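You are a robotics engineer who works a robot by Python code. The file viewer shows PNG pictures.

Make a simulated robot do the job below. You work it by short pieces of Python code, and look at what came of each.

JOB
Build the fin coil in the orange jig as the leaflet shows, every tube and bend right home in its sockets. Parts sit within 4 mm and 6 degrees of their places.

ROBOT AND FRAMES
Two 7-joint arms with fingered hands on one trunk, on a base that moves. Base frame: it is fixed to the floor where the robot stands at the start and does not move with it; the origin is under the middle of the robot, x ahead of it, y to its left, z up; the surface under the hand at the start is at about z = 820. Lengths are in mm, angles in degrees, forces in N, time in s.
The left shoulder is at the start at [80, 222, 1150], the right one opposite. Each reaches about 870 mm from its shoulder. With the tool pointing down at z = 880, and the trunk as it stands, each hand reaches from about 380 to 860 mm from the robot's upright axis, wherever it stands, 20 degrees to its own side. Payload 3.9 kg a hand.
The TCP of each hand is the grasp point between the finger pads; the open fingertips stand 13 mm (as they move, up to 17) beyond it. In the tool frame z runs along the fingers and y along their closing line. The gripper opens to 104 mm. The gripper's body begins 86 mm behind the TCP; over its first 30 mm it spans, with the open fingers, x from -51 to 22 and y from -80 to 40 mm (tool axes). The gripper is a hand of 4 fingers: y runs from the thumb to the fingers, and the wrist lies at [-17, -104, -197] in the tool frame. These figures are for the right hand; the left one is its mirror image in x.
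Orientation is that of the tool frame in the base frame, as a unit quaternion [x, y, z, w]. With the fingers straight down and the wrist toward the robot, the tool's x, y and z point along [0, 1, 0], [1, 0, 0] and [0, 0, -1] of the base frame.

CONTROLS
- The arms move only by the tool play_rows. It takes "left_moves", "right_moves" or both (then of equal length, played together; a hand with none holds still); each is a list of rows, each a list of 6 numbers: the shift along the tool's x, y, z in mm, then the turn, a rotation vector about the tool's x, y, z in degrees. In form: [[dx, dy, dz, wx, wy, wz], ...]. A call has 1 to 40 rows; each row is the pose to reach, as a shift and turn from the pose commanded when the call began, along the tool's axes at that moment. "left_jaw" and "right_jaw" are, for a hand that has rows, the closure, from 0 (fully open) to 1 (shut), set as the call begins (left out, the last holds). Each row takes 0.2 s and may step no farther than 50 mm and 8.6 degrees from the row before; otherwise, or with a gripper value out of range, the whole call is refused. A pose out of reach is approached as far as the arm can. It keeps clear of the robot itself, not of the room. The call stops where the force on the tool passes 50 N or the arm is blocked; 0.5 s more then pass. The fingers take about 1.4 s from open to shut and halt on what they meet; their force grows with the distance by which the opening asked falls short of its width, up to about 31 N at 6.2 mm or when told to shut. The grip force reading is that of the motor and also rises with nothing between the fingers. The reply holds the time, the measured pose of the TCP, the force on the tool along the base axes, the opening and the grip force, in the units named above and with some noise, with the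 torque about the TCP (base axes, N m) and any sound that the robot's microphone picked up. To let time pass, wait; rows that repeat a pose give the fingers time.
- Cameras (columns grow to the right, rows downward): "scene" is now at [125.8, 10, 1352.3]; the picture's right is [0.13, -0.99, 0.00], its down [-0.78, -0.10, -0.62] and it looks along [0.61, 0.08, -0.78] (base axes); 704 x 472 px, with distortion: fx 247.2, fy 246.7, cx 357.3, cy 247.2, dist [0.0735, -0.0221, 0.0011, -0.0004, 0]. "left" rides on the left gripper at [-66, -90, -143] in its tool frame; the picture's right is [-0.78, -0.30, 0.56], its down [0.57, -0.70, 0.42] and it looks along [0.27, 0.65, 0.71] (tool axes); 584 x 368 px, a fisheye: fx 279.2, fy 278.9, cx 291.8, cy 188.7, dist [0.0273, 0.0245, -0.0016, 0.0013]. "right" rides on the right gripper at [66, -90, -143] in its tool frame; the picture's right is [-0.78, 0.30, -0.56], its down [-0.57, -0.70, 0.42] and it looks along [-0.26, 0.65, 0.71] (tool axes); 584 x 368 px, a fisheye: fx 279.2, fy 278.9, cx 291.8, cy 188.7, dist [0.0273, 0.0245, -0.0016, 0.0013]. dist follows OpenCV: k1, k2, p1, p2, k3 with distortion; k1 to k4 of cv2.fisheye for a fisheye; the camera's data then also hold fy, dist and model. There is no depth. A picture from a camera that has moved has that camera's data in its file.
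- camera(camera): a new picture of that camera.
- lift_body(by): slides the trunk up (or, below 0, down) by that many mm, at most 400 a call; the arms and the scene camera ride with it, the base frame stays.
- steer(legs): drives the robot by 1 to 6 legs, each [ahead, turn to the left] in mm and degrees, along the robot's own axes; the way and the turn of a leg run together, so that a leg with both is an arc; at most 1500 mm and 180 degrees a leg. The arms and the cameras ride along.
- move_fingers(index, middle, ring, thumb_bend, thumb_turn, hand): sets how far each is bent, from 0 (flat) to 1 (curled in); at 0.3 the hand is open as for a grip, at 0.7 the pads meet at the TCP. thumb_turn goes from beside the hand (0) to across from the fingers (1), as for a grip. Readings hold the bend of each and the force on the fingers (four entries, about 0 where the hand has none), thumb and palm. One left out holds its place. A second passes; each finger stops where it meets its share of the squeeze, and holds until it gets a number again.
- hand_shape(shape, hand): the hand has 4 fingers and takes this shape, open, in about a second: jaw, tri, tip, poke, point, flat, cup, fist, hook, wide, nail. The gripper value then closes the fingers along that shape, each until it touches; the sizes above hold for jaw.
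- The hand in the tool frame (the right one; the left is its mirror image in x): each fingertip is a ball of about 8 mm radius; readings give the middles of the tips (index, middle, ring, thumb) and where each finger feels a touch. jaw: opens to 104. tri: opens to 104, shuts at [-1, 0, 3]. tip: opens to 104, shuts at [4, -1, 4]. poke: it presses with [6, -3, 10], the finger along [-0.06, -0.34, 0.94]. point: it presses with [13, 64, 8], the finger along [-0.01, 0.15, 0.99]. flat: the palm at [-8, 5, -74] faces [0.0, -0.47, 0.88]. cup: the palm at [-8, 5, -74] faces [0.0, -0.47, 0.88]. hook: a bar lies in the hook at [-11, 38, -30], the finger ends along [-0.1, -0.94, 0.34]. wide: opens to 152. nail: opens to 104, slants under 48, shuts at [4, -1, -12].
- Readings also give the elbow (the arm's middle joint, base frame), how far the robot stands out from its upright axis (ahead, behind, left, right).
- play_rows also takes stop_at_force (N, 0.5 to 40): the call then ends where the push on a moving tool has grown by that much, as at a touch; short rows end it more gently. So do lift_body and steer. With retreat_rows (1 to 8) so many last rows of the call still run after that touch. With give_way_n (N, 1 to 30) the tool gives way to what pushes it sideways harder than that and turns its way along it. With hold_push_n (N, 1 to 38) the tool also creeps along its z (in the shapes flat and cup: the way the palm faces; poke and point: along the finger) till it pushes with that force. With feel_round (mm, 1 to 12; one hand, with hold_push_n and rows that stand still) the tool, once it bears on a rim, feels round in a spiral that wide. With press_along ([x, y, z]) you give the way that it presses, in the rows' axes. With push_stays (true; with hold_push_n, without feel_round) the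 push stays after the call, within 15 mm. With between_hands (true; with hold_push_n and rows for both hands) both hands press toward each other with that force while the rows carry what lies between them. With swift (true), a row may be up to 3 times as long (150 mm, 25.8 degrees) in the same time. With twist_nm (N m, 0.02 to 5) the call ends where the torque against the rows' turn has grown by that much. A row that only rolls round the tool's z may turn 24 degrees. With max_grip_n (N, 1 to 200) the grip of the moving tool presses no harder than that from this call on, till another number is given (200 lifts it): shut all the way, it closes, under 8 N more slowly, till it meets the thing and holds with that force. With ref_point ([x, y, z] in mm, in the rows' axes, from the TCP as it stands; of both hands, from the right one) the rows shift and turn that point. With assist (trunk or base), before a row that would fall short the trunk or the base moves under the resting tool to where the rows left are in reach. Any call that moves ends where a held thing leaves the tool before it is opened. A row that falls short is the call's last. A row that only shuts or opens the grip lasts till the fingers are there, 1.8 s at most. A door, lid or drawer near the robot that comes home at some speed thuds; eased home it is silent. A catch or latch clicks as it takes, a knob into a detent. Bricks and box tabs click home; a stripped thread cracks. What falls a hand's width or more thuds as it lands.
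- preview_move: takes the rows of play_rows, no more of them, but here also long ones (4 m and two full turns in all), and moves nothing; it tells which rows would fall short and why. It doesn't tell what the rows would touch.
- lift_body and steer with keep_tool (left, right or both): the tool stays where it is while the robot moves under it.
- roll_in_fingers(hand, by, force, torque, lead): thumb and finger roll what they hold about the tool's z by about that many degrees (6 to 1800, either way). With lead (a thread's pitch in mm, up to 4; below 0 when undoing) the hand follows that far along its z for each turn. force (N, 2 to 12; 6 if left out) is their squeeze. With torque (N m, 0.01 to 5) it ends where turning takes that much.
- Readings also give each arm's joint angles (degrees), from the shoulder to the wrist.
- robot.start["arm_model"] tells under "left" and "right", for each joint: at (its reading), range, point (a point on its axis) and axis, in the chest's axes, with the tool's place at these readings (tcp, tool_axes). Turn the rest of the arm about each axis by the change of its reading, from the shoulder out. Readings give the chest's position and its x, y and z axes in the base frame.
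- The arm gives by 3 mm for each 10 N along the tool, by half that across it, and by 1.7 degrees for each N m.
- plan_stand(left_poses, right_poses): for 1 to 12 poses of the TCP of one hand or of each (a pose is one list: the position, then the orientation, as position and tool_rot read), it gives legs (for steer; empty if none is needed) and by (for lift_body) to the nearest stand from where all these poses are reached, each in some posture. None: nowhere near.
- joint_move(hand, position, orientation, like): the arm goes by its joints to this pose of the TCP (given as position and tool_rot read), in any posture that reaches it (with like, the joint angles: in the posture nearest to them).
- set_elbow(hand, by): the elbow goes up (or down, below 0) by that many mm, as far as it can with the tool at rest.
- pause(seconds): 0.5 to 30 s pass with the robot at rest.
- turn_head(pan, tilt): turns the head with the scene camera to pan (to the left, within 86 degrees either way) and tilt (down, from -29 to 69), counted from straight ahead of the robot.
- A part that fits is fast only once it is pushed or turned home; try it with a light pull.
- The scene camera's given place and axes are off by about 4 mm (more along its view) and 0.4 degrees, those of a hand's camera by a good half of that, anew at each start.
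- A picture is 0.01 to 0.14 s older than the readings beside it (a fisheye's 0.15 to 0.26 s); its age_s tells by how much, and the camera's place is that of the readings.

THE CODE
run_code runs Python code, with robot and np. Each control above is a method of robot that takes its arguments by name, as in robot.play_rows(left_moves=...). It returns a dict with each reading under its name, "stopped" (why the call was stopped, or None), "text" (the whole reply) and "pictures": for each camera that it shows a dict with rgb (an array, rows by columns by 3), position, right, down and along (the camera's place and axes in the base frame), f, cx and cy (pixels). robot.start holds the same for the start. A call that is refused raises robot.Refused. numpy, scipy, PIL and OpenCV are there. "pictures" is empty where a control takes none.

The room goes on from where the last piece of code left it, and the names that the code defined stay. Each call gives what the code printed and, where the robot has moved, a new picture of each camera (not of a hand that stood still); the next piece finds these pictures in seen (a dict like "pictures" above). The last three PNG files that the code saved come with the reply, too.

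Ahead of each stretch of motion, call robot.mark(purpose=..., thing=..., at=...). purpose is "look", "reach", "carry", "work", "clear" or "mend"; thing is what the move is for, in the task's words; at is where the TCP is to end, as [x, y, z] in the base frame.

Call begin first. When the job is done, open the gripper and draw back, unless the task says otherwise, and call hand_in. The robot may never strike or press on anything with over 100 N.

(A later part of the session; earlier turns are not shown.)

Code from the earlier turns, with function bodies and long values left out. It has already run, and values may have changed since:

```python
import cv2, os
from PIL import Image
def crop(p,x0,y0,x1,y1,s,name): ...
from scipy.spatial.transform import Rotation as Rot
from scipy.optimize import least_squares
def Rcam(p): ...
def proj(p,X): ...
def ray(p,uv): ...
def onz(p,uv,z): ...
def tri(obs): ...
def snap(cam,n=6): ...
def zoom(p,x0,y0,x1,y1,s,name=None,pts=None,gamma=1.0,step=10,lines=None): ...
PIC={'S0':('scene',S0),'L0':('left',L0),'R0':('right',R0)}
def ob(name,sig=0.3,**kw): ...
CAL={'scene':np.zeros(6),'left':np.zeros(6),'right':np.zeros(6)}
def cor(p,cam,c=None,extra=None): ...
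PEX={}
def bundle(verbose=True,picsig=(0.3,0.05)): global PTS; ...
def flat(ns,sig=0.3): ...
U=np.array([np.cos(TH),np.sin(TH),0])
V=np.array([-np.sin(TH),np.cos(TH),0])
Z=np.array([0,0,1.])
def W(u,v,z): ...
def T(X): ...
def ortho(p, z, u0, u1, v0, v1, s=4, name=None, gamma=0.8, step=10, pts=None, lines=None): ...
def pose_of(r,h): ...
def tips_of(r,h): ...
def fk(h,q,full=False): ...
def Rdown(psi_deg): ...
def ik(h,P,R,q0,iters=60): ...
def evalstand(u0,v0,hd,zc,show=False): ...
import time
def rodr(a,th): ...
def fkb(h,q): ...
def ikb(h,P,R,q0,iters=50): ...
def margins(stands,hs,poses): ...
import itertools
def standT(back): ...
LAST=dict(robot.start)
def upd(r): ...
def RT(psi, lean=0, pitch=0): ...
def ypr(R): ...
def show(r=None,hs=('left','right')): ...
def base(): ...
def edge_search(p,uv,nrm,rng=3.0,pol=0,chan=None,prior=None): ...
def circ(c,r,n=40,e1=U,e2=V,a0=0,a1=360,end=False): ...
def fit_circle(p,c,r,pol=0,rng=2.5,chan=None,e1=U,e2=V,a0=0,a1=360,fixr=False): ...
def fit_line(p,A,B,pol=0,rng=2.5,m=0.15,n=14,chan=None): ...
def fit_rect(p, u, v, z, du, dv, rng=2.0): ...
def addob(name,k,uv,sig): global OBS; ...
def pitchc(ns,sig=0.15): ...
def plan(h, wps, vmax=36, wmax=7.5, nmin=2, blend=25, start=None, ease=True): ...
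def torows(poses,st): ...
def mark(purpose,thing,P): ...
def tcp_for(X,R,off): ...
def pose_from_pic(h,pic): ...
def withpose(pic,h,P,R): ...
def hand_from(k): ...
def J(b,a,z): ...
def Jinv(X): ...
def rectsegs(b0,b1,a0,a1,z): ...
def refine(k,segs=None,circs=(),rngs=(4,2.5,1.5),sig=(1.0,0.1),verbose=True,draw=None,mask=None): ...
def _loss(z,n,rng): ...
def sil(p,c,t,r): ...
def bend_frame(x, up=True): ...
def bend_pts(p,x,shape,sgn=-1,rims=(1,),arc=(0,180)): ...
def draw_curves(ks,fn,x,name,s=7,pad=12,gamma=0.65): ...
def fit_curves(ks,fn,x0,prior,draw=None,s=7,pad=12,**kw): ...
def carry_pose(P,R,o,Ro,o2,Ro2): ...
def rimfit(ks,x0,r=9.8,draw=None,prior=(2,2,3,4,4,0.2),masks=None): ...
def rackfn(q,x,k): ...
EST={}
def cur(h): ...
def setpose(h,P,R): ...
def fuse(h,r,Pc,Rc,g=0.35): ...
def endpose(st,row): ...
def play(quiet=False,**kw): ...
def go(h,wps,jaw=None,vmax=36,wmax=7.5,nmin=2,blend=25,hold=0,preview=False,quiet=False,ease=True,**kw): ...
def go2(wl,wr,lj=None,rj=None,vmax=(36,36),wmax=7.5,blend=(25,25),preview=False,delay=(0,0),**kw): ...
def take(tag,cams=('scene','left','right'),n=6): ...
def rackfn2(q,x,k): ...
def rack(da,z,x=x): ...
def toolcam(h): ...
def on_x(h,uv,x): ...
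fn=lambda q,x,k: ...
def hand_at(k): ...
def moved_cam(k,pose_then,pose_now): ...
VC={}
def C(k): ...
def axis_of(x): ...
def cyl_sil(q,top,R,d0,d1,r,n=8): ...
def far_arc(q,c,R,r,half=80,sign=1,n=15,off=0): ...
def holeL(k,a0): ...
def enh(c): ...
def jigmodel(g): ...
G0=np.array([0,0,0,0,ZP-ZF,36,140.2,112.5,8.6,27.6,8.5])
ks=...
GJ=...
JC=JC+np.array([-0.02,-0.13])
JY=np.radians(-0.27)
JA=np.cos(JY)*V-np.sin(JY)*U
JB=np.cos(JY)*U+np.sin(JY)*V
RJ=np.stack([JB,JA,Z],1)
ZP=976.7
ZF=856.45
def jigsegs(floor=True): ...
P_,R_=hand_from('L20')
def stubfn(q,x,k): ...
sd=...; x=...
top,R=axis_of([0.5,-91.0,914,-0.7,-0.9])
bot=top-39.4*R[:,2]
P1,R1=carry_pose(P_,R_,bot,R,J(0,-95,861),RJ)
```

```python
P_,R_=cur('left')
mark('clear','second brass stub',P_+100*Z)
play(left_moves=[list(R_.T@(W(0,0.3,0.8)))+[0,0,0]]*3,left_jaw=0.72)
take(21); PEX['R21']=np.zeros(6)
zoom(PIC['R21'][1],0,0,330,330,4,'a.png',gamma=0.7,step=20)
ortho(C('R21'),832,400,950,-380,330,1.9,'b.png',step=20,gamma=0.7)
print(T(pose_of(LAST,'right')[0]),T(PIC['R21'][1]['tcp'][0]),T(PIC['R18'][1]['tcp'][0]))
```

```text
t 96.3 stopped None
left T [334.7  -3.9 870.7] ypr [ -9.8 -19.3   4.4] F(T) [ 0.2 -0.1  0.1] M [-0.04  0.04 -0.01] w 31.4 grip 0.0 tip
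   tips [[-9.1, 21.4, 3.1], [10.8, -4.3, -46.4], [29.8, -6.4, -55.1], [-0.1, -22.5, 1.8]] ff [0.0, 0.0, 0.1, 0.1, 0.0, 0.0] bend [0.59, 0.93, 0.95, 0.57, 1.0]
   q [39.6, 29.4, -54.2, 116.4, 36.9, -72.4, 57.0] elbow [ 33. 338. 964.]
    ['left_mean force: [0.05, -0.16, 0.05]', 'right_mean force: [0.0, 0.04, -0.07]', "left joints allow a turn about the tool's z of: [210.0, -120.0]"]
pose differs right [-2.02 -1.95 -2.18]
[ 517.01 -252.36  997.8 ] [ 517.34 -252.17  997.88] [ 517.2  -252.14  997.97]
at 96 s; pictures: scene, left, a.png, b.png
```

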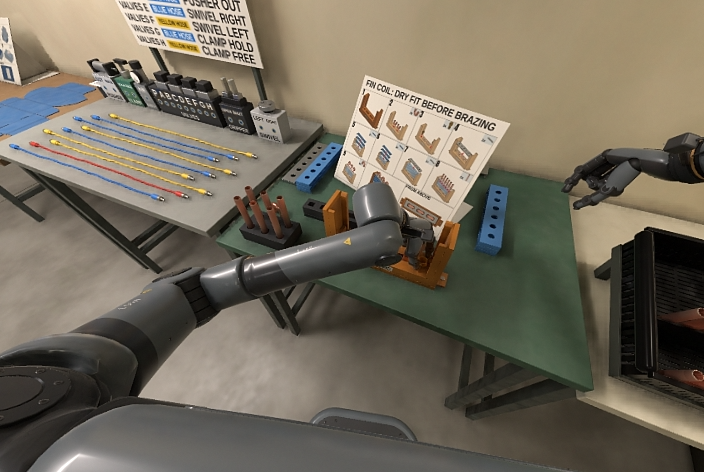

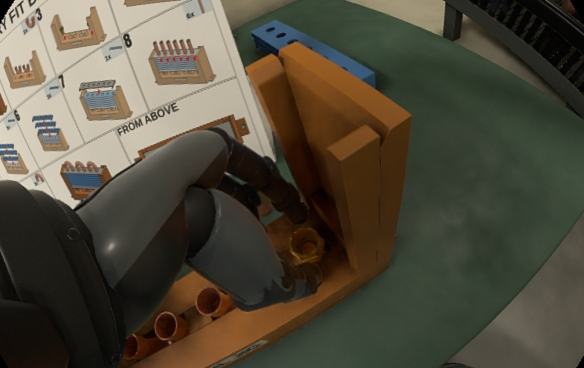

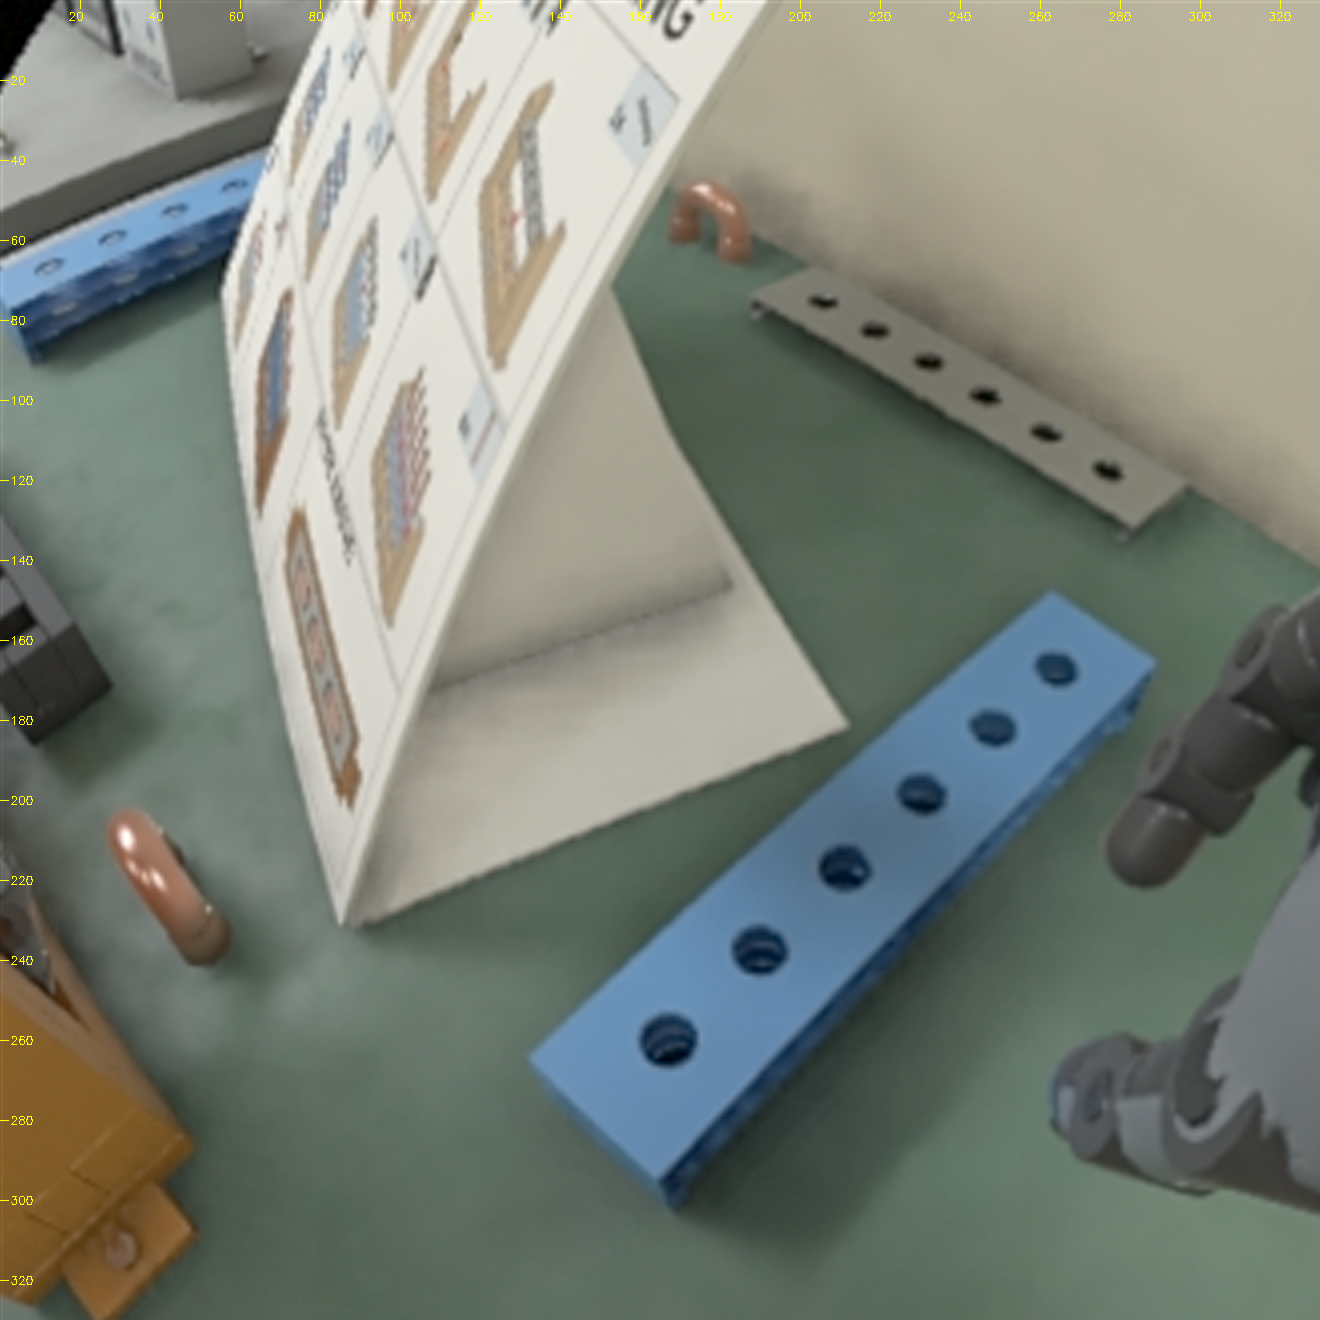

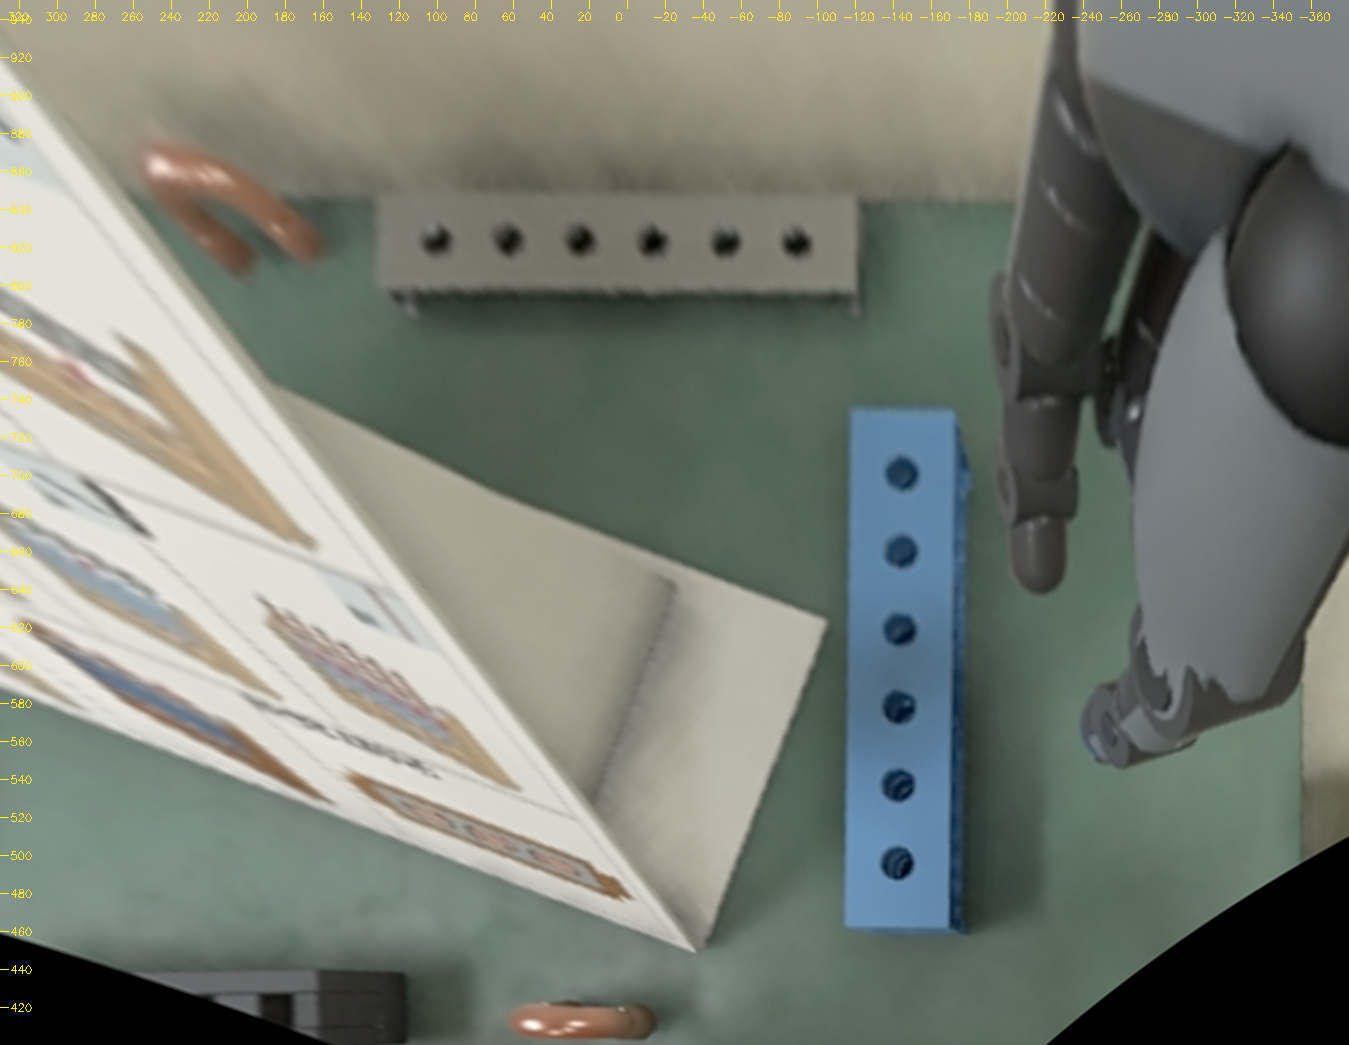

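```python
def wallimg(k,u,v0,v1,z0,z1,s=0.5):
    vs=np.arange(v1,v0,-1/s); zs=np.arange(z1,z0,-1/s); vv,zz=np.meshgrid(vs,zs)
    X=(u+0.0047*vv.reshape(-1,1))*U+vv.reshape(-1,1)*V+zz.reshape(-1,1)*Z
    q=C(k); m=proj(q,X).reshape(len(zs),len(vs),2).astype(np.float32)
    return cv2.remap(q['rgb'].astype(np.float32),m[...,0],m[...,1],cv2.INTER_LINEAR)
def hp(im):
    g=im.mean(2); ch=im[...,0]/(g+1); ok=((g>90)&(im[...,0]>im[...,2]*1.12)&(im[...,0]<im[...,2]*1.55)&(im[...,0]>im[...,1]*0.98)).astype(np.uint8)
    ok=cv2.erode(ok,np.ones((15,15),np.uint8)).astype(np.float32); l=np.log(g+1)
    a=cv2.GaussianBlur(l*ok,(0,0),2.0)/(cv2.GaussianBlur(ok,(0,0),2.0)+1e-6); b=cv2.GaussianBlur(l*ok,(0,0),12)/(cv2.GaussianBlur(ok,(0,0),12)+1e-6)
    return (a-b)*ok,cv2.erode(ok,np.ones((21,21),np.uint8))
box=(-750,100,880,1150)
ims=[np.clip(128+hp(wallimg(k,870,*box))[0]*6000,0,255) for k in('S0','S7','R0','R1','R10','R21')]
Image.fromarray(cv2.resize(np.vstack([np.hstack(ims[i:i+2]) for i in(0,2,4)]).astype(np.uint8),None,fx=1.7,fy=1.7)).save('a.png')
for pa in(('R0','R21'),('R1','R21'),('R10','R21'),('R0','R10'),('S7','R21'),('S0','R21')):
    out=[]
    for u in range(840,940,6):
        (a,ma),(b,mb)=[hp(wallimg(k,u,*box)) for k in pa]; m=(ma*mb)>0
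        out.append(np.corrcoef(a[m],b[m])[0,1] if m.sum()>500 else 0)
    print(pa,m.sum(),np.round(out,2),840+6*int(np.argmax(out)))
```

```text
('R0', 'R21') 389 [0 0 0 0 0 0 0 0 0 0 0 0 0 0 0 0 0] 840
('R1', 'R21') 128 [0 0 0 0 0 0 0 0 0 0 0 0 0 0 0 0 0] 840
('R10', 'R21') 20787 [0.79 0.8  0.81 0.82 0.83 0.84 0.83 0.82 0.8  0.78 0.75 0.72 0.68 0.65 0.61 0.57 0.54] 870
('R0', 'R10') 0 [0 0 0 0 0 0 0 0 0 0 0 0 0 0 0 0 0] 840
('S7', 'R21') 16077 [0.41 0.41 0.45 0.45 0.45 0.44 0.43 0.42 0.4  0.38 0.37 0.32 0.29 0.27 0.24 0.21 0.19] 864
('S0', 'R21') 12353 [ 0.24  0.18  0.15  0.14  0.   -0.04 -0.09 -0.15 -0.14 -0.13 -0.13 -0.09 -0.07 -0.06 -0.03 -0.02 -0.02] 840
at 96 s; pictures: a.png
```

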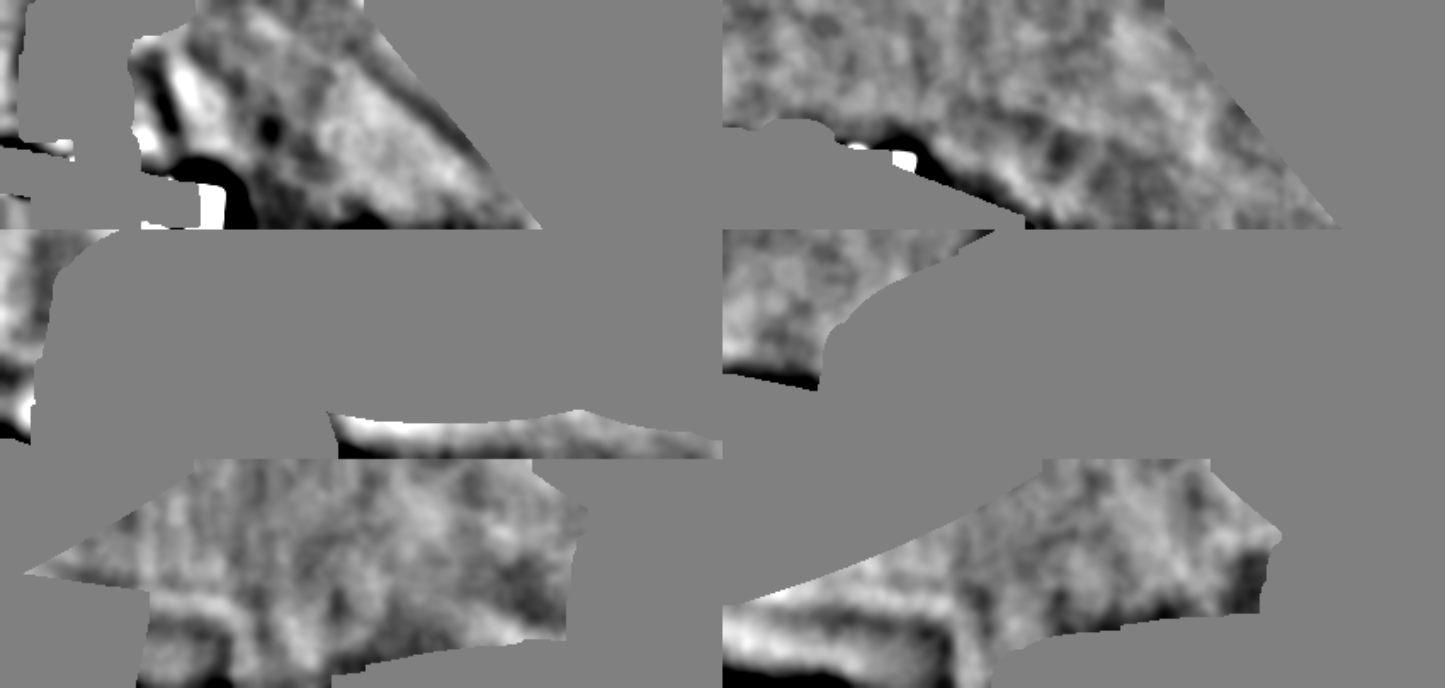

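```python
a=ortho(C('S18'),0,-300,900,-800,900,0.75,None,step=100,gamma=0.7); Image.fromarray(a).save('a.png')
b=np.hstack([ortho(C('R1'),0,-300,700,-500,700,0.6,None,step=100,gamma=0.6),ortho(C('L1'),0,-300,700,-300,900,0.6,None,step=100,gamma=0.6)]); Image.fromarray(b).save('b.png')
c=ortho(C('S0'),0,-300,900,-800,900,0.75,None,step=100,gamma=0.7); Image.fromarray(c).save('c.png')
print(LAST['stands out'],base())
```

```text
[639.0, 235.0, 388.0, 580.0] (array([-155.2,  -44. , 1147.7]), np.float64(15.6))
at 96 s; pictures: a.png, b.png, c.png
```

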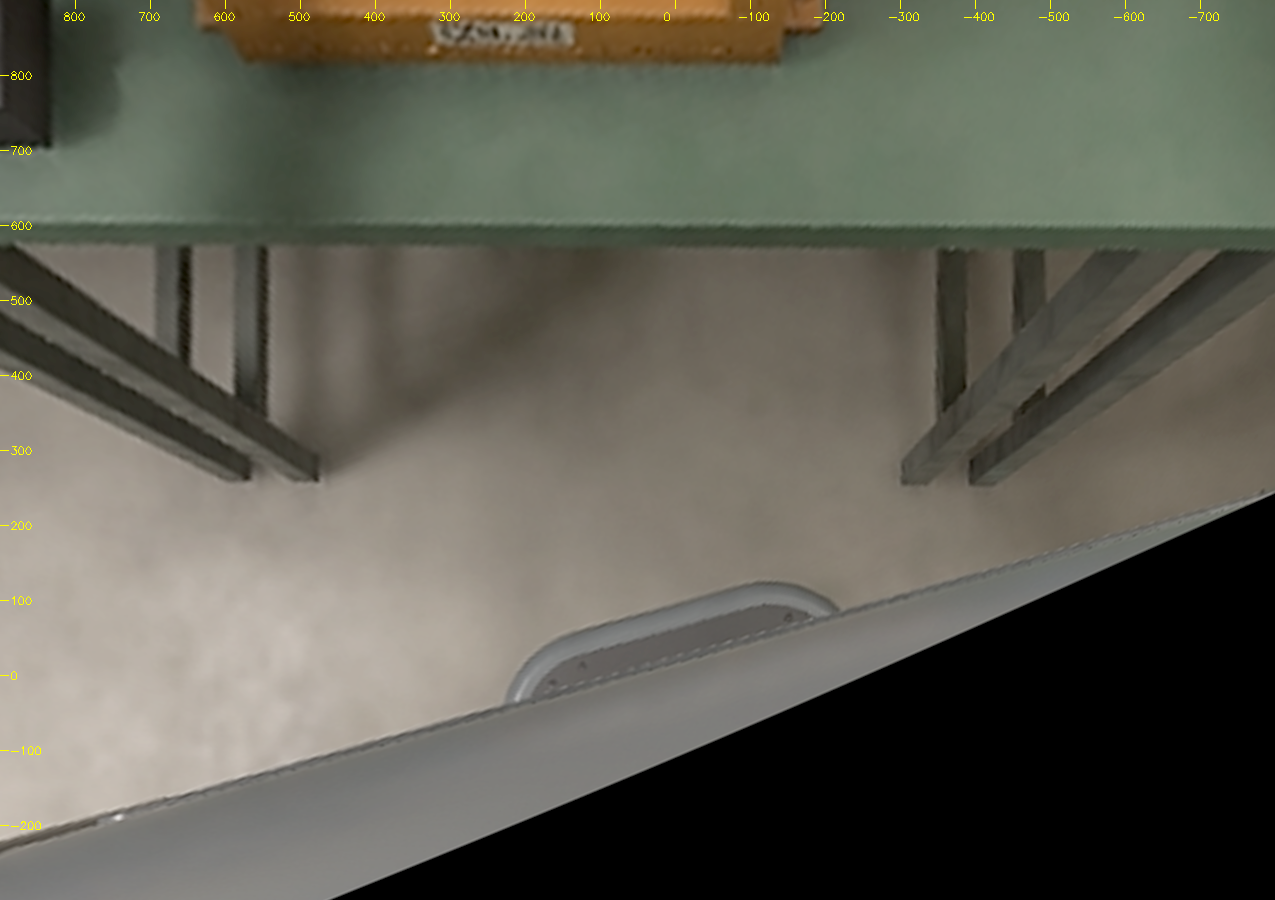

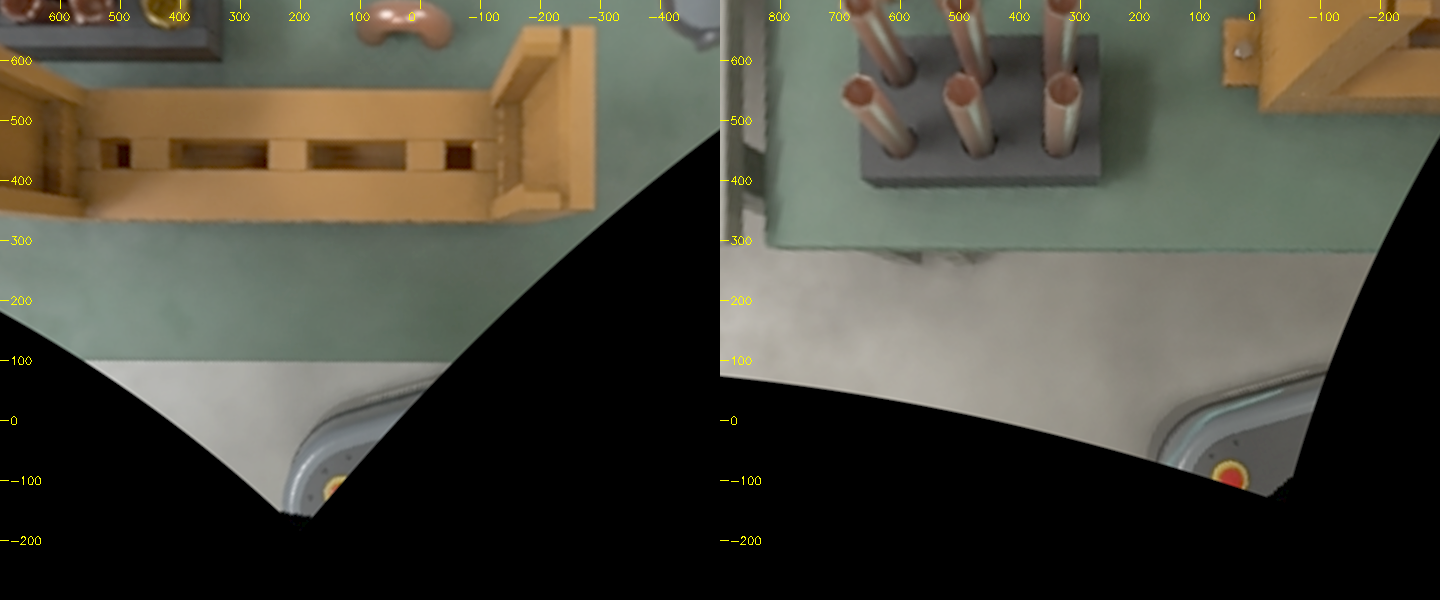

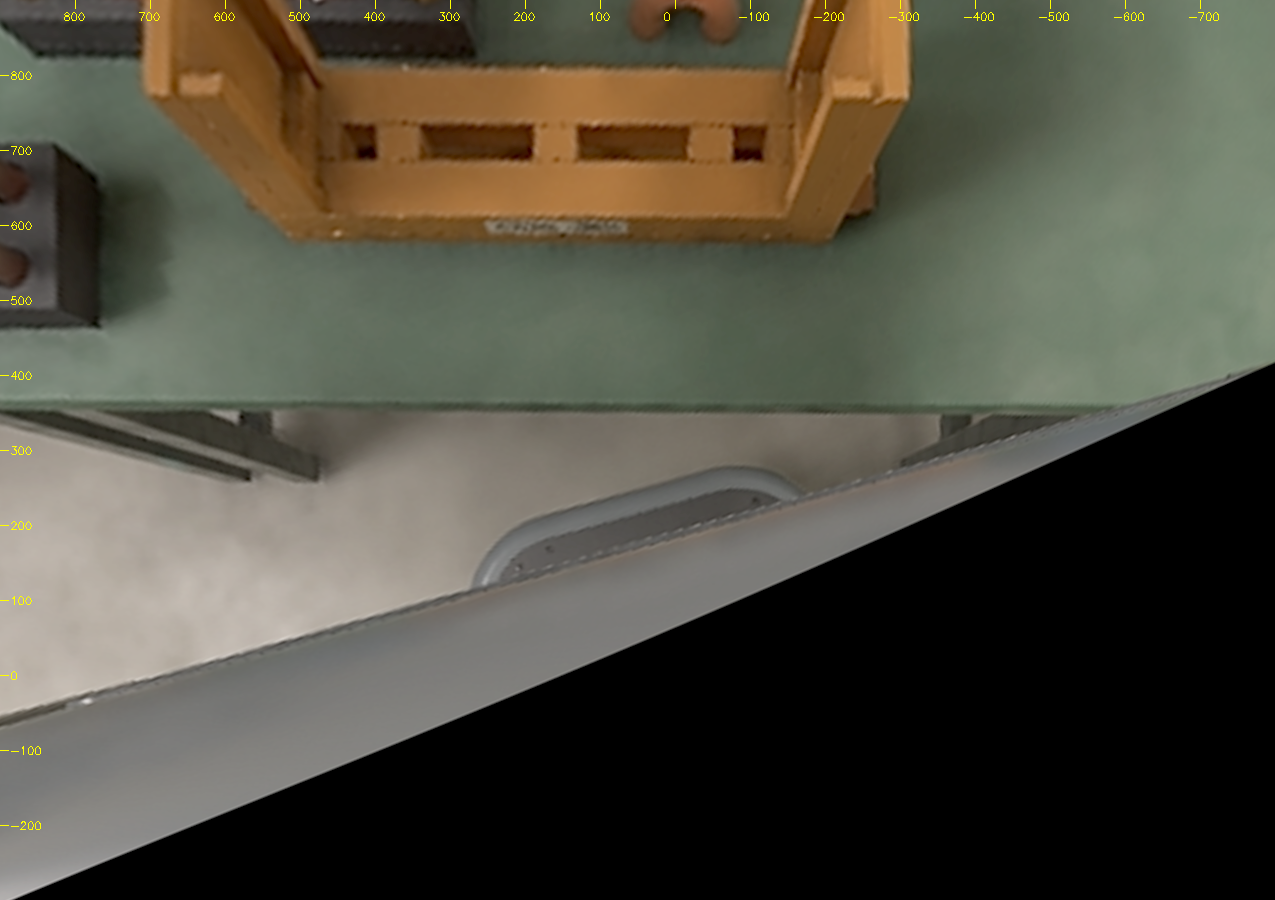

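```python
def RTt(psi,lean=0,pitch=0): return Rdown(psi)@Rot.from_euler('y',lean,degrees=True).as_matrix()@Rot.from_euler('x',pitch,degrees=True).as_matrix()
def margins2(stands,h,seeds,poses,full=False):
    stands=np.array(stands,float); a=np.radians(stands[:,2]); Rb=Rot.from_rotvec(np.c_[0*a,0*a,a]).as_matrix(); out=[];Q=[];E=[]
    for (Pt,Rt) in poses:
        P=np.einsum('nji,nj->ni',Rb,np.array(Pt)-stands[:,[0,1,3]]); R=Rb.transpose(0,2,1)@Rt
        best=np.full(len(P),-1e9); bq=np.zeros((len(P),7)); be=np.zeros((len(P),7,3))
        for sd_ in seeds:
            q,e,m,pts=ikb(h,P,R,sd_,45); sg=np.sign(q[:,5])==np.sign(sd_[5])
            m=np.where((e<2)&sg,m,-np.maximum(e,5)); k=m>best; best[k]=m[k]; bq[k]=q[k]; be[k]=(np.einsum('nij,nkj->nki',Rb,pts)+stands[:,None,[0,1,3]])[k]
        out.append(best);Q.append(bq);E.append(be)
    return (np.array(out).T,np.array(Q),np.array(E)) if full else np.array(out).T
def tp_(X,R,off): return (np.array(X,float)-R@np.array(off,float),R)
posesC=[tp_((822,-89,834),RTt(30),(13,64,8)),tp_((775,-235,834),RTt(30),(13,64,8)),((793,-143,834),RTt(12)),((450,-250,1000),RTt(10)),((334,86,1010),RTt(0)),((334,86,875),RTt(0)),((585,-150,834),RTt(90)),((440,-200,1000),RTt(90))]
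SD1=[[72,50,-60,107,-120,80,-100],[40,70,-20,70,-90,70,-140],[80,90,-40,70,-130,70,-130]]; SD2=[[60,45,-50,100,60,-80,50],[50,60,-30,60,80,-70,0]]
G3=np.array(list(itertools.product([-100,-60,-25],[-380,-300,-220,-140,-60],[0,15,30,45,60,75],[1090,1146,1220])),float)
t0=time.time()
for nm,sd_ in(('now',SD1),('flip',SD2)):
    m=margins2(G3,'right',sd_,posesC); o=np.argsort(-m.min(1))[:10]
    for i in o: print(nm,G3[i],m[i].round())
print(time.time()-t0)
```

```text
now [ -25. -380.   75. 1220.] [  18.   11.   48.  -60.   25.   29.   -5. -137.]
now [ -60. -380.   75. 1220.] [   4.    0.   33.  -16.   25.   29.  -42. -156.]
now [-100. -380.   75. 1220.] [ -43.  -40.   13.    5.   25.   31.  -28. -176.]
now [ -25. -380.   45. 1090.] [  15.   19.   36.   11.   25.   28. -176.  -63.]
now [ -25. -380.   60. 1090.] [  19.   15.   41.    1.   24.   27. -179.  -70.]
now [ -25. -380.   45. 1146.] [  15.   23.   37.    8.   27.   29. -189.  -73.]
now [ -25. -380.   60. 1146.] [  20.   19.   44.  -13.   25.   28. -193.  -86.]
now [ -25. -380.   30. 1090.] [  -5.   17.   -5.   22.   20.   16. -193.  -71.]
now [ -25. -380.   75. 1090.] [  16.    5.   40.   -5.   19.   25. -199.  -91.]
now [ -25. -300.   45. 1090.] [  13.    8.   36.    2.   26.   29. -201.  -92.]
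flip [ -25. -300.   30. 1220.] [49. 58. 37.  7. 28. 24. 52.  7.]
flip [ -60. -220.   30. 1220.] [47. 65. 37.  3. 27. 23. 54.  9.]
flip [-100. -220.   30. 1090.] [40. 61. 28.  3. 29. 28. 49. 20.]
flip [ -25. -140.   15. 1220.] [48. 67. 38.  2. 22. 22. 54.  9.]
flip [-100. -300.   75. 1220.] [55. 30. 59.  2. 10. 19. 30.  4.]
flip [ -25. -380.   30. 1090.] [43. 54. 28.  2. 23. 19. 52. 16.]
flip [-100. -220.   60. 1220.] [64. 31. 59.  2.  6. 16. 39.  6.]
flip [ -60.  -60.   15. 1090.] [53. 60. 47.  1. 10.  9. 42. 21.]
flip [ -25.  -60.    0. 1090.] [37. 58. 25.  1. 17. 17. 41. 22.]
flip [-100.  -60.   30. 1090.] [56. 64. 52.  1.  2.  1. 45. 24.]
11.008848667144775
at 96 s; pictures: none, as the robot has not moved
```

```python
X,e=tri([(C('S18'),(366.3,75.3)),(C('R1'),(236,1))]) if False else (None,None)
o=[tri([(C('S0'),(358,99)),(C('R0'),(204,7)),(C('S18'),(366.3,75.3))]),tri([(C('S0'),(532.5,168)),(C('R0'),(359,301)),(C('R10'),(370.3,53)),(C('S18'),(510,124.5))])]
for X,e in o: print(T(X),e)
LF=np.array([[599,362,822],[449,-34,822],T(o[1][0]),T(o[0][0])],float)
s_,t_=np.meshgrid(np.linspace(0,1,45),np.linspace(0,1,32))
LP=((LF[0]*(1-s_[...,None])+LF[1]*s_[...,None])*(1-t_[...,None])+(LF[3]*(1-s_[...,None])+LF[2]*s_[...,None])*t_[...,None]).reshape(-1,3)
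def segdist(A,B,Pn=LP):
    d=B-A; t=np.clip((Pn-A)@d/(d@d),0,1); return np.linalg.norm(Pn-A-t[:,None]*d,axis=1).min()
pk=[posesC[i] for i in(0,1,2,4,5,6)]
G4=np.array(list(itertools.product([-110,-80,-50],[-220,-170,-120,-70],[10,20,30],[1110,1146])),float)
m,Q,E=margins2(G4,'right',SD2,pk,True)
for i in range(len(G4)):
    if m[i].min()>12:
        print(G4[i],m[i].round(),'forearm',[round(segdist(E[j,i,3],E[j,i,5])) for j in(0,1,2,5)],'elbow',Q[:,i,3].round())
```

```text
[ 735.31  302.87 1085.56] [array([ 0.6, -0.2]), array([-0.1,  0.4]), array([-0.5, -0. ])]
[ 589.82  -86.6  1083.82] [array([ 0.2, -0.1]), array([-1. , -0.1]), array([ 0.5, -0.2]), array([0., 0.])]
[-110. -170.   30. 1110.] [40. 64. 29. 23. 24. 48.] forearm [146, 268, 129, 176] elbow [ 42.  73.  31. 121. 120.  87.]
[-110. -170.   30. 1146.] [34. 68. 19. 22. 25. 51.] forearm [142, 268, 120, 176] elbow [ 36.  71.  21. 122. 118.  85.]
[-110. -120.   30. 1110.] [46. 65. 39. 13. 14. 47.] forearm [145, 268, 130, 176] elbow [ 48.  71.  41. 131. 130.  88.]
[-110. -120.   30. 1146.] [41. 67. 32. 12. 16. 50.] forearm [141, 268, 124, 176] elbow [ 43.  69.  34. 132. 128.  85.]
[ -80. -220.   30. 1110.] [52. 61. 44. 29. 27. 50.] forearm [155, 268, 143, 176] elbow [ 54.  83.  46. 112. 111.  94.]
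[ -80. -220.   30. 1146.] [48. 63. 39. 29. 25. 53.] forearm [153, 268, 140, 176] elbow [ 50.  81.  41. 113. 109.  91.]
[ -80. -170.   20. 1110.] [35. 62. 19. 30. 27. 47.] forearm [147, 268, 126, 176] elbow [ 37.  74.  21. 114. 114.  87.]
[ -80. -170.   30. 1110.] [58. 61. 53. 21. 22. 48.] forearm [154, 268, 142, 176] elbow [ 60.  83.  55. 123. 122.  96.]
[ -80. -170.   30. 1146.] [55. 63. 48. 20. 24. 50.] forearm [152, 268, 140, 176] elbow [ 57.  81.  50. 124. 120.  94.]
[ -80. -120.   20. 1110.] [44. 62. 36. 19. 20. 46.] forearm [146, 268, 132, 176] elbow [ 46.  74.  38. 125. 124.  88.]
[ -80. -120.   20. 1146.] [39. 66. 28. 18. 22. 49.] forearm [143, 268, 125, 176] elbow [ 41.  71.  30. 126. 122.  86.]
[ -50. -220.   20. 1110.] [47. 60. 38. 30. 28. 51.] forearm [155, 268, 142, 176] elbow [ 49.  83.  40. 105. 104.  92.]
[ -50. -220.   20. 1146.] [43. 63. 30. 30. 27. 54.] forearm [153, 268, 138, 176] elbow [ 45.  81.  32. 105. 102.  90.]
[ -50. -220.   30. 1110.] [60. 52. 56. 30. 26. 43.] forearm [157, 268, 148, 176] elbow [ 68.  92.  62. 114. 113. 101.]
[ -50. -220.   30. 1146.] [63. 54. 56. 29. 24. 45.] forearm [157, 268, 147, 176] elbow [ 65.  90.  58. 115. 111.  99.]
[ -50. -170.   20. 1110.] [56. 60. 49. 27. 27. 48.] forearm [155, 268, 143, 176] elbow [ 58.  84.  51. 117. 116.  96.]
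[ -50. -170.   20. 1146.] [52. 62. 44. 26. 25. 51.] forearm [153, 268, 141, 176] elbow [ 54.  81.  46. 118. 114.  93.]
[ -50. -170.   30. 1110.] [61. 52. 57. 19. 19. 40.] forearm [157, 268, 147, 176] elbow [ 73.  92.  68. 125. 125. 104.]
[ -50. -170.   30. 1146.] [65. 54. 61. 18. 22. 43.] forearm [156, 268, 146, 176] elbow [ 70.  90.  65. 126. 122. 101.]
[ -50. -120.   10. 1110.] [38. 61. 26. 24. 25. 45.] forearm [146, 268, 128, 176] elbow [ 40.  73.  28. 120. 119.  87.]
[ -50. -120.   20. 1110.] [61. 60. 56. 16. 17. 47.] forearm [153, 268, 142, 176] elbow [ 63.  84.  58. 128. 127.  97.]
[ -50. -120.   20. 1146.] [58. 63. 52. 15. 19. 49.] forearm [152, 268, 140, 176] elbow [ 60.  81.  54. 129. 125.  95.]
[ -50.  -70.   10. 1110.] [45. 61. 38. 14. 15. 43.] forearm [144, 268, 130, 176] elbow [ 47.  71.  40. 130. 129.  88.]
[ -50.  -70.   10. 1146.] [40. 64. 30. 13. 17. 46.] forearm [141, 268, 123, 176] elbow [ 42.  69.  32. 131. 127.  86.]
at 96 s; pictures: none, as the robot has not moved
```

```python
X,e=tri([(C('S18'),(637.5,231)),(C('S0'),(665,310))]); print('crate',T(X),e)
X,e=tri([(C('S18'),(647,228)),(C('S0'),(700,297))]); print('crate',T(X),e)
def chest():
    return np.array(LAST['chest position']),np.array(LAST['chest axes']).T
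def hand_pts(h):
    s=1 if h=='right' else -1
    return np.array([[12,58,5],[0,-60,3],[-35,60,0],[12,45,-40],[-45,30,-80],[0,-50,-50],[66,-90,-143],[-17,-104,-197]])*[s,1,1]
def jpath(h,q0,q1,n=12):
    c,Rc=chest()
    for t in np.linspace(0,1,n):
        P,R,pts,_=fk(h,np.array(q0)*(1-t)+np.array(q1)*t,True); X=T(c+(P+hand_pts(h)@R.T)@Rc.T); el=T(c+Rc@pts[3])
        print(round(t,2),'tcp',T(c+Rc@P).round(),'minz',X[:,2].min().round(),'leaf',round(min(np.linalg.norm(LP-x,axis=1).min() for x in X)),'elbow',el.round())
c,Rc=chest()
Pc=c*[1,1,0]+Rc@np.array([500,-300,0])+1130*Z; Rcp=RT(25,0,0); print(T(Pc))
q,e,m,_=ikb('right',(Rc.T@(Pc-c))[None],(Rc.T@Rcp)[None],[45,70,0,110,70,-95,30]); print(q,e,m)
jpath('right',LAST['right_joint angles'],q[0])
zoom(PIC['S0'][1],620,270,704,472,5,'a.png',gamma=0.5)
```

```text
crate [ 475.56 -348.27  969.25] [array([-12.4,   2.2]), array([15.9, -0.4])]
crate [ 539.9  -411.46  945.69] [array([-0.8,  0.3]), array([ 1. , -0.2])]
[ 407.06 -198.44 1129.87]
[[ 19.66  94.93   8.69 128.16  90.12 -77.68  36.66]] [0.] [15.84]
0.0 tcp [ 516. -253.  998.] minz 987.0 leaf 155 elbow [ 122. -490. 1126.]
0.09 tcp [ 525. -185. 1097.] minz 1073.0 leaf 88 elbow [ 120. -491. 1132.]
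0.18 tcp [ 527. -154. 1205.] minz 1164.0 leaf 113 elbow [ 118. -492. 1138.]
0.27 tcp [ 530. -159. 1303.] minz 1228.0 leaf 179 elbow [ 117. -494. 1144.]
0.36 tcp [ 539. -191. 1372.] minz 1280.0 leaf 242 elbow [ 115. -495. 1150.]
0.45 tcp [ 554. -233. 1402.] minz 1309.0 leaf 281 elbow [ 113. -496. 1156.]
0.55 tcp [ 570. -266. 1393.] minz 1298.0 leaf 297 elbow [ 111. -496. 1162.]
0.64 tcp [ 578. -281. 1352.] minz 1264.0 leaf 282 elbow [ 109. -497. 1168.]
0.73 tcp [ 567. -274. 1294.] minz 1247.0 leaf 246 elbow [ 107. -498. 1173.]
0.82 tcp [ 534. -252. 1231.] minz 1211.0 leaf 192 elbow [ 105. -498. 1179.]
0.91 tcp [ 479. -223. 1174.] minz 1157.0 leaf 151 elbow [ 102. -498. 1185.]
1.0 tcp [ 407. -198. 1130.] minz 1125.0 leaf 160 elbow [ 100. -499. 1191.]
at 96 s; pictures: a.png
```

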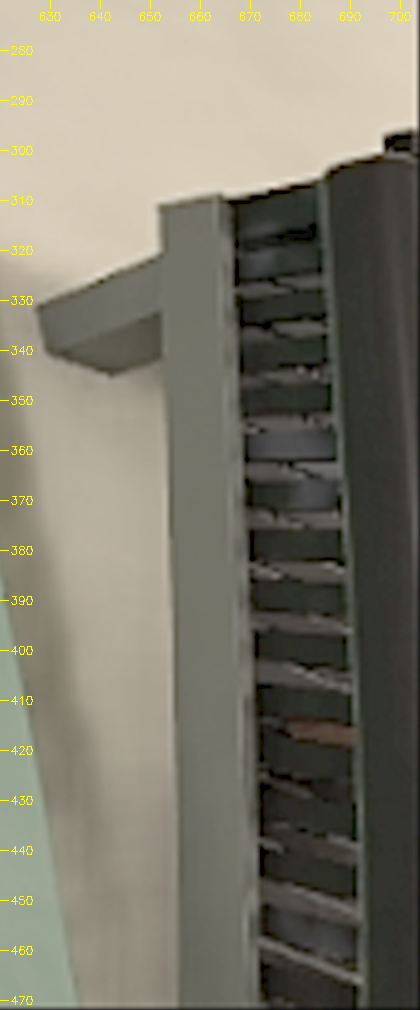

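```python
c,Rc=chest()
def rel(a,l,z): 
    c,Rc=chest(); p=c+Rc@np.array([a,l,0]); p[2]=z; return p
PL,RL=cur('left'); PR,RR=cur('right')
Pc=rel(480,-310,1130); Rcp=RT(8,0,0); Plp=rel(470,320,1140); Rlp=RT(10,0,0); print(T(Pc),T(Plp))
wl=[(PL+W(0,3,35),RL),(PL+W(5,45,120),RL),(W(330,170,1080),RT(0,-10,0)),(Plp,Rlp)]
wr=[(Pc,Rcp)]
r=go2(wl,wr,preview=True,vmax=(42,25))
if r['text'].startswith('every'):
    mark('clear','second brass stub',Plp)
    go2(wl,wr,vmax=(42,25))
```

```text
[ 390.49 -213.45 1130.  ] [ 211.44  390.65 1140.  ]
rows 15 9
15 every row is in reach
left fingertips at the last pose, as now bent (base frame): [[328.0, 308.0, 1136.0], [305.0, 331.0, 1186.0], [304.0, 350.0, 1195.0], [285.0, 322.0, 1138.0]]
right fingertips at the last pose, as now bent (base frame): [[339.0, -305.0, 1125.0], [313.0, -321.0, 1175.0], [306.0, -340.0, 1183.0], [294.0, -308.0, 1126.0]]
rows 15 9
t 99.7 stopped None
left T [ 210.8  391.1 1138.9] ypr [10.2 -0.2 -0. ] F(T) [-0.8 -0.2 -0.1] M [-0.01  0.03  0.04] w 31.4 grip 0.0 tip
   tips [[-9.1, 21.4, 3.1], [10.8, -4.3, -46.4], [30.7, -6.5, -53.3], [-0.1, -22.5, 1.8]] ff [0.1, 0.0, 0.1, 0.0, 0.1, 0.1] bend [0.59, 0.93, 0.95, 0.57, 1.0]
   q [19.6, 74.5, 19.3, 132.2, 79.7, -99.7, 37.1] elbow [-143.  478. 1097.]
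right T [ 388.6 -215.1 1127.6] ypr [7.7 0.1 0.1] F(T) [-0.5 -0.1 -0.3] M [0.03 0.01 0.01] w 29.2 grip 0.0 tip
   tips [[9.9, 21.5, 3.9], [-10.6, -3.2, -46.1], [-31.2, -6.8, -53.6], [0.5, -23.7, 2.6]] ff [0.0, 0.1, 0.0, 0.0, 0.0, 0.0] bend [0.6, 0.93, 0.95, 0.59, 1.0]
   q [4.7, 104.1, 21.2, 112.0, -88.0, 77.3, -143.8] elbow [  76. -501. 1234.]
    ["left joints allow a turn about the tool's z of: [120.0, -60.0]", "right joints allow a turn about the tool's z of: [100.0, -20.0]"]
at 100 s; pictures: scene, right, left
```

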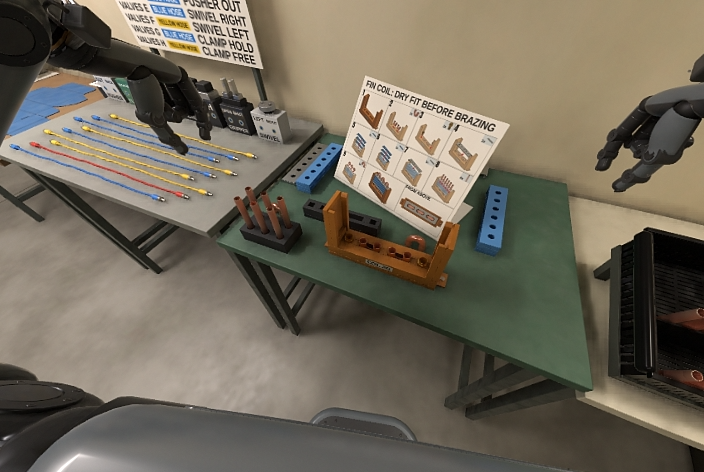

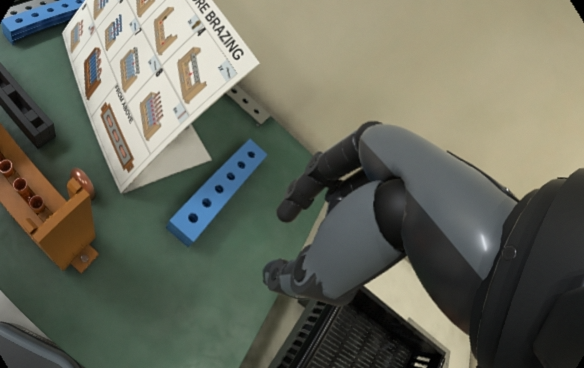

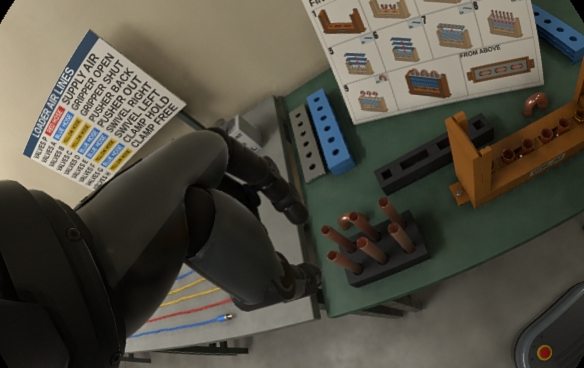

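```python
take(22); refine('S22'); refine('R22'); refine('L22')
mark('look','room to the right of the bench',cur('right')[0])
r=upd(robot.turn_head(pan=-65,tilt=35))
zoom(PIC['S22'][1],320,215,460,290,9,'a.png',gamma=0.7,pts=proj(C('S22'),[J(0,a,871.5) for a in(95,57,19,-19,-57,-95)]))
```

```text
S22 ex [ 0.11  0.04  0.02  0.01 -0.    0.01] inl 142 / 170 med 0.13
R22 ex [-0.6   0.08  0.61  0.01 -0.03 -0.04] inl 88 / 122 med 0.21
L22 ex [ 1.36 -0.89  0.03  0.05  0.03 -0.03] inl 139 / 157 med 0.15
at 102 s; pictures: scene, a.png
```

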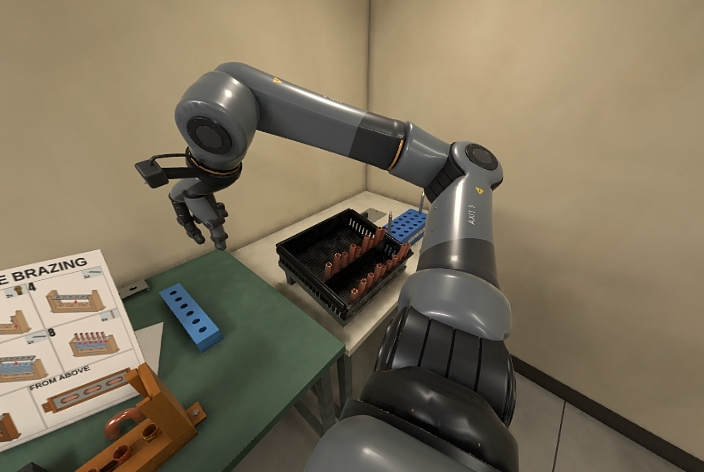

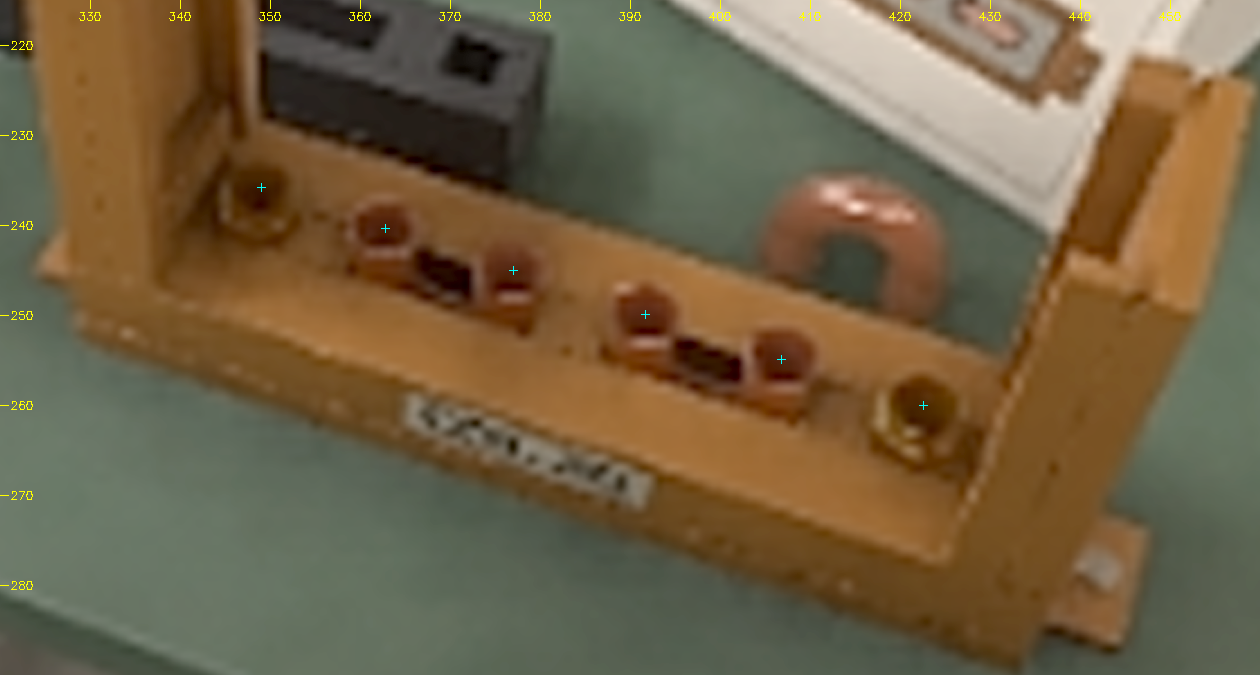

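```python
take(23,('scene',))
c,Rc=chest(); Pc2=rel(500,-310,1120); Rc2=RT(25,0,0)
q,e,m,_=ikb('right',(Rc.T@(Pc2-c))[None],(Rc.T@Rc2)[None],[20,90,10,120,85,-85,35]); print(q,e,m)
mark('reach','end plate behind the leaflet',Pc2)
try:
    r=upd(robot.joint_move(hand='right',position=[float(x) for x in Pc2],orientation=[float(x) for x in Rot.from_matrix(Rc2).as_quat()],like=[float(x) for x in q[0]])); EST.pop('right',None); show(r,('right',))
except robot.Refused as ex: print('refused',ex)
```

```text
[[ 11.51  96.49  14.1  128.02  90.34 -74.53  35.18]] [0.] [15.98]
t 105.8 stopped None
right T [ 411.3 -206.3 1119.4] ypr [25.3  0.   0.2] F(T) [-0.4  0.3 -0.4] M [-0.02  0.03  0.  ] w 29.2 grip 0.1 tip
   tips [[9.9, 21.5, 3.9], [-10.6, -3.2, -46.1], [-31.2, -6.8, -53.6], [0.5, -23.7, 2.6]] ff [0.0, 0.0, 0.0, 0.0, 0.0, 0.1] bend [0.6, 0.93, 0.95, 0.59, 1.0]
   q [13.3, 96.5, 13.0, 127.6, 90.9, -75.1, 34.9] elbow [  88. -500. 1192.]
    []
at 106 s; pictures: scene, right
```

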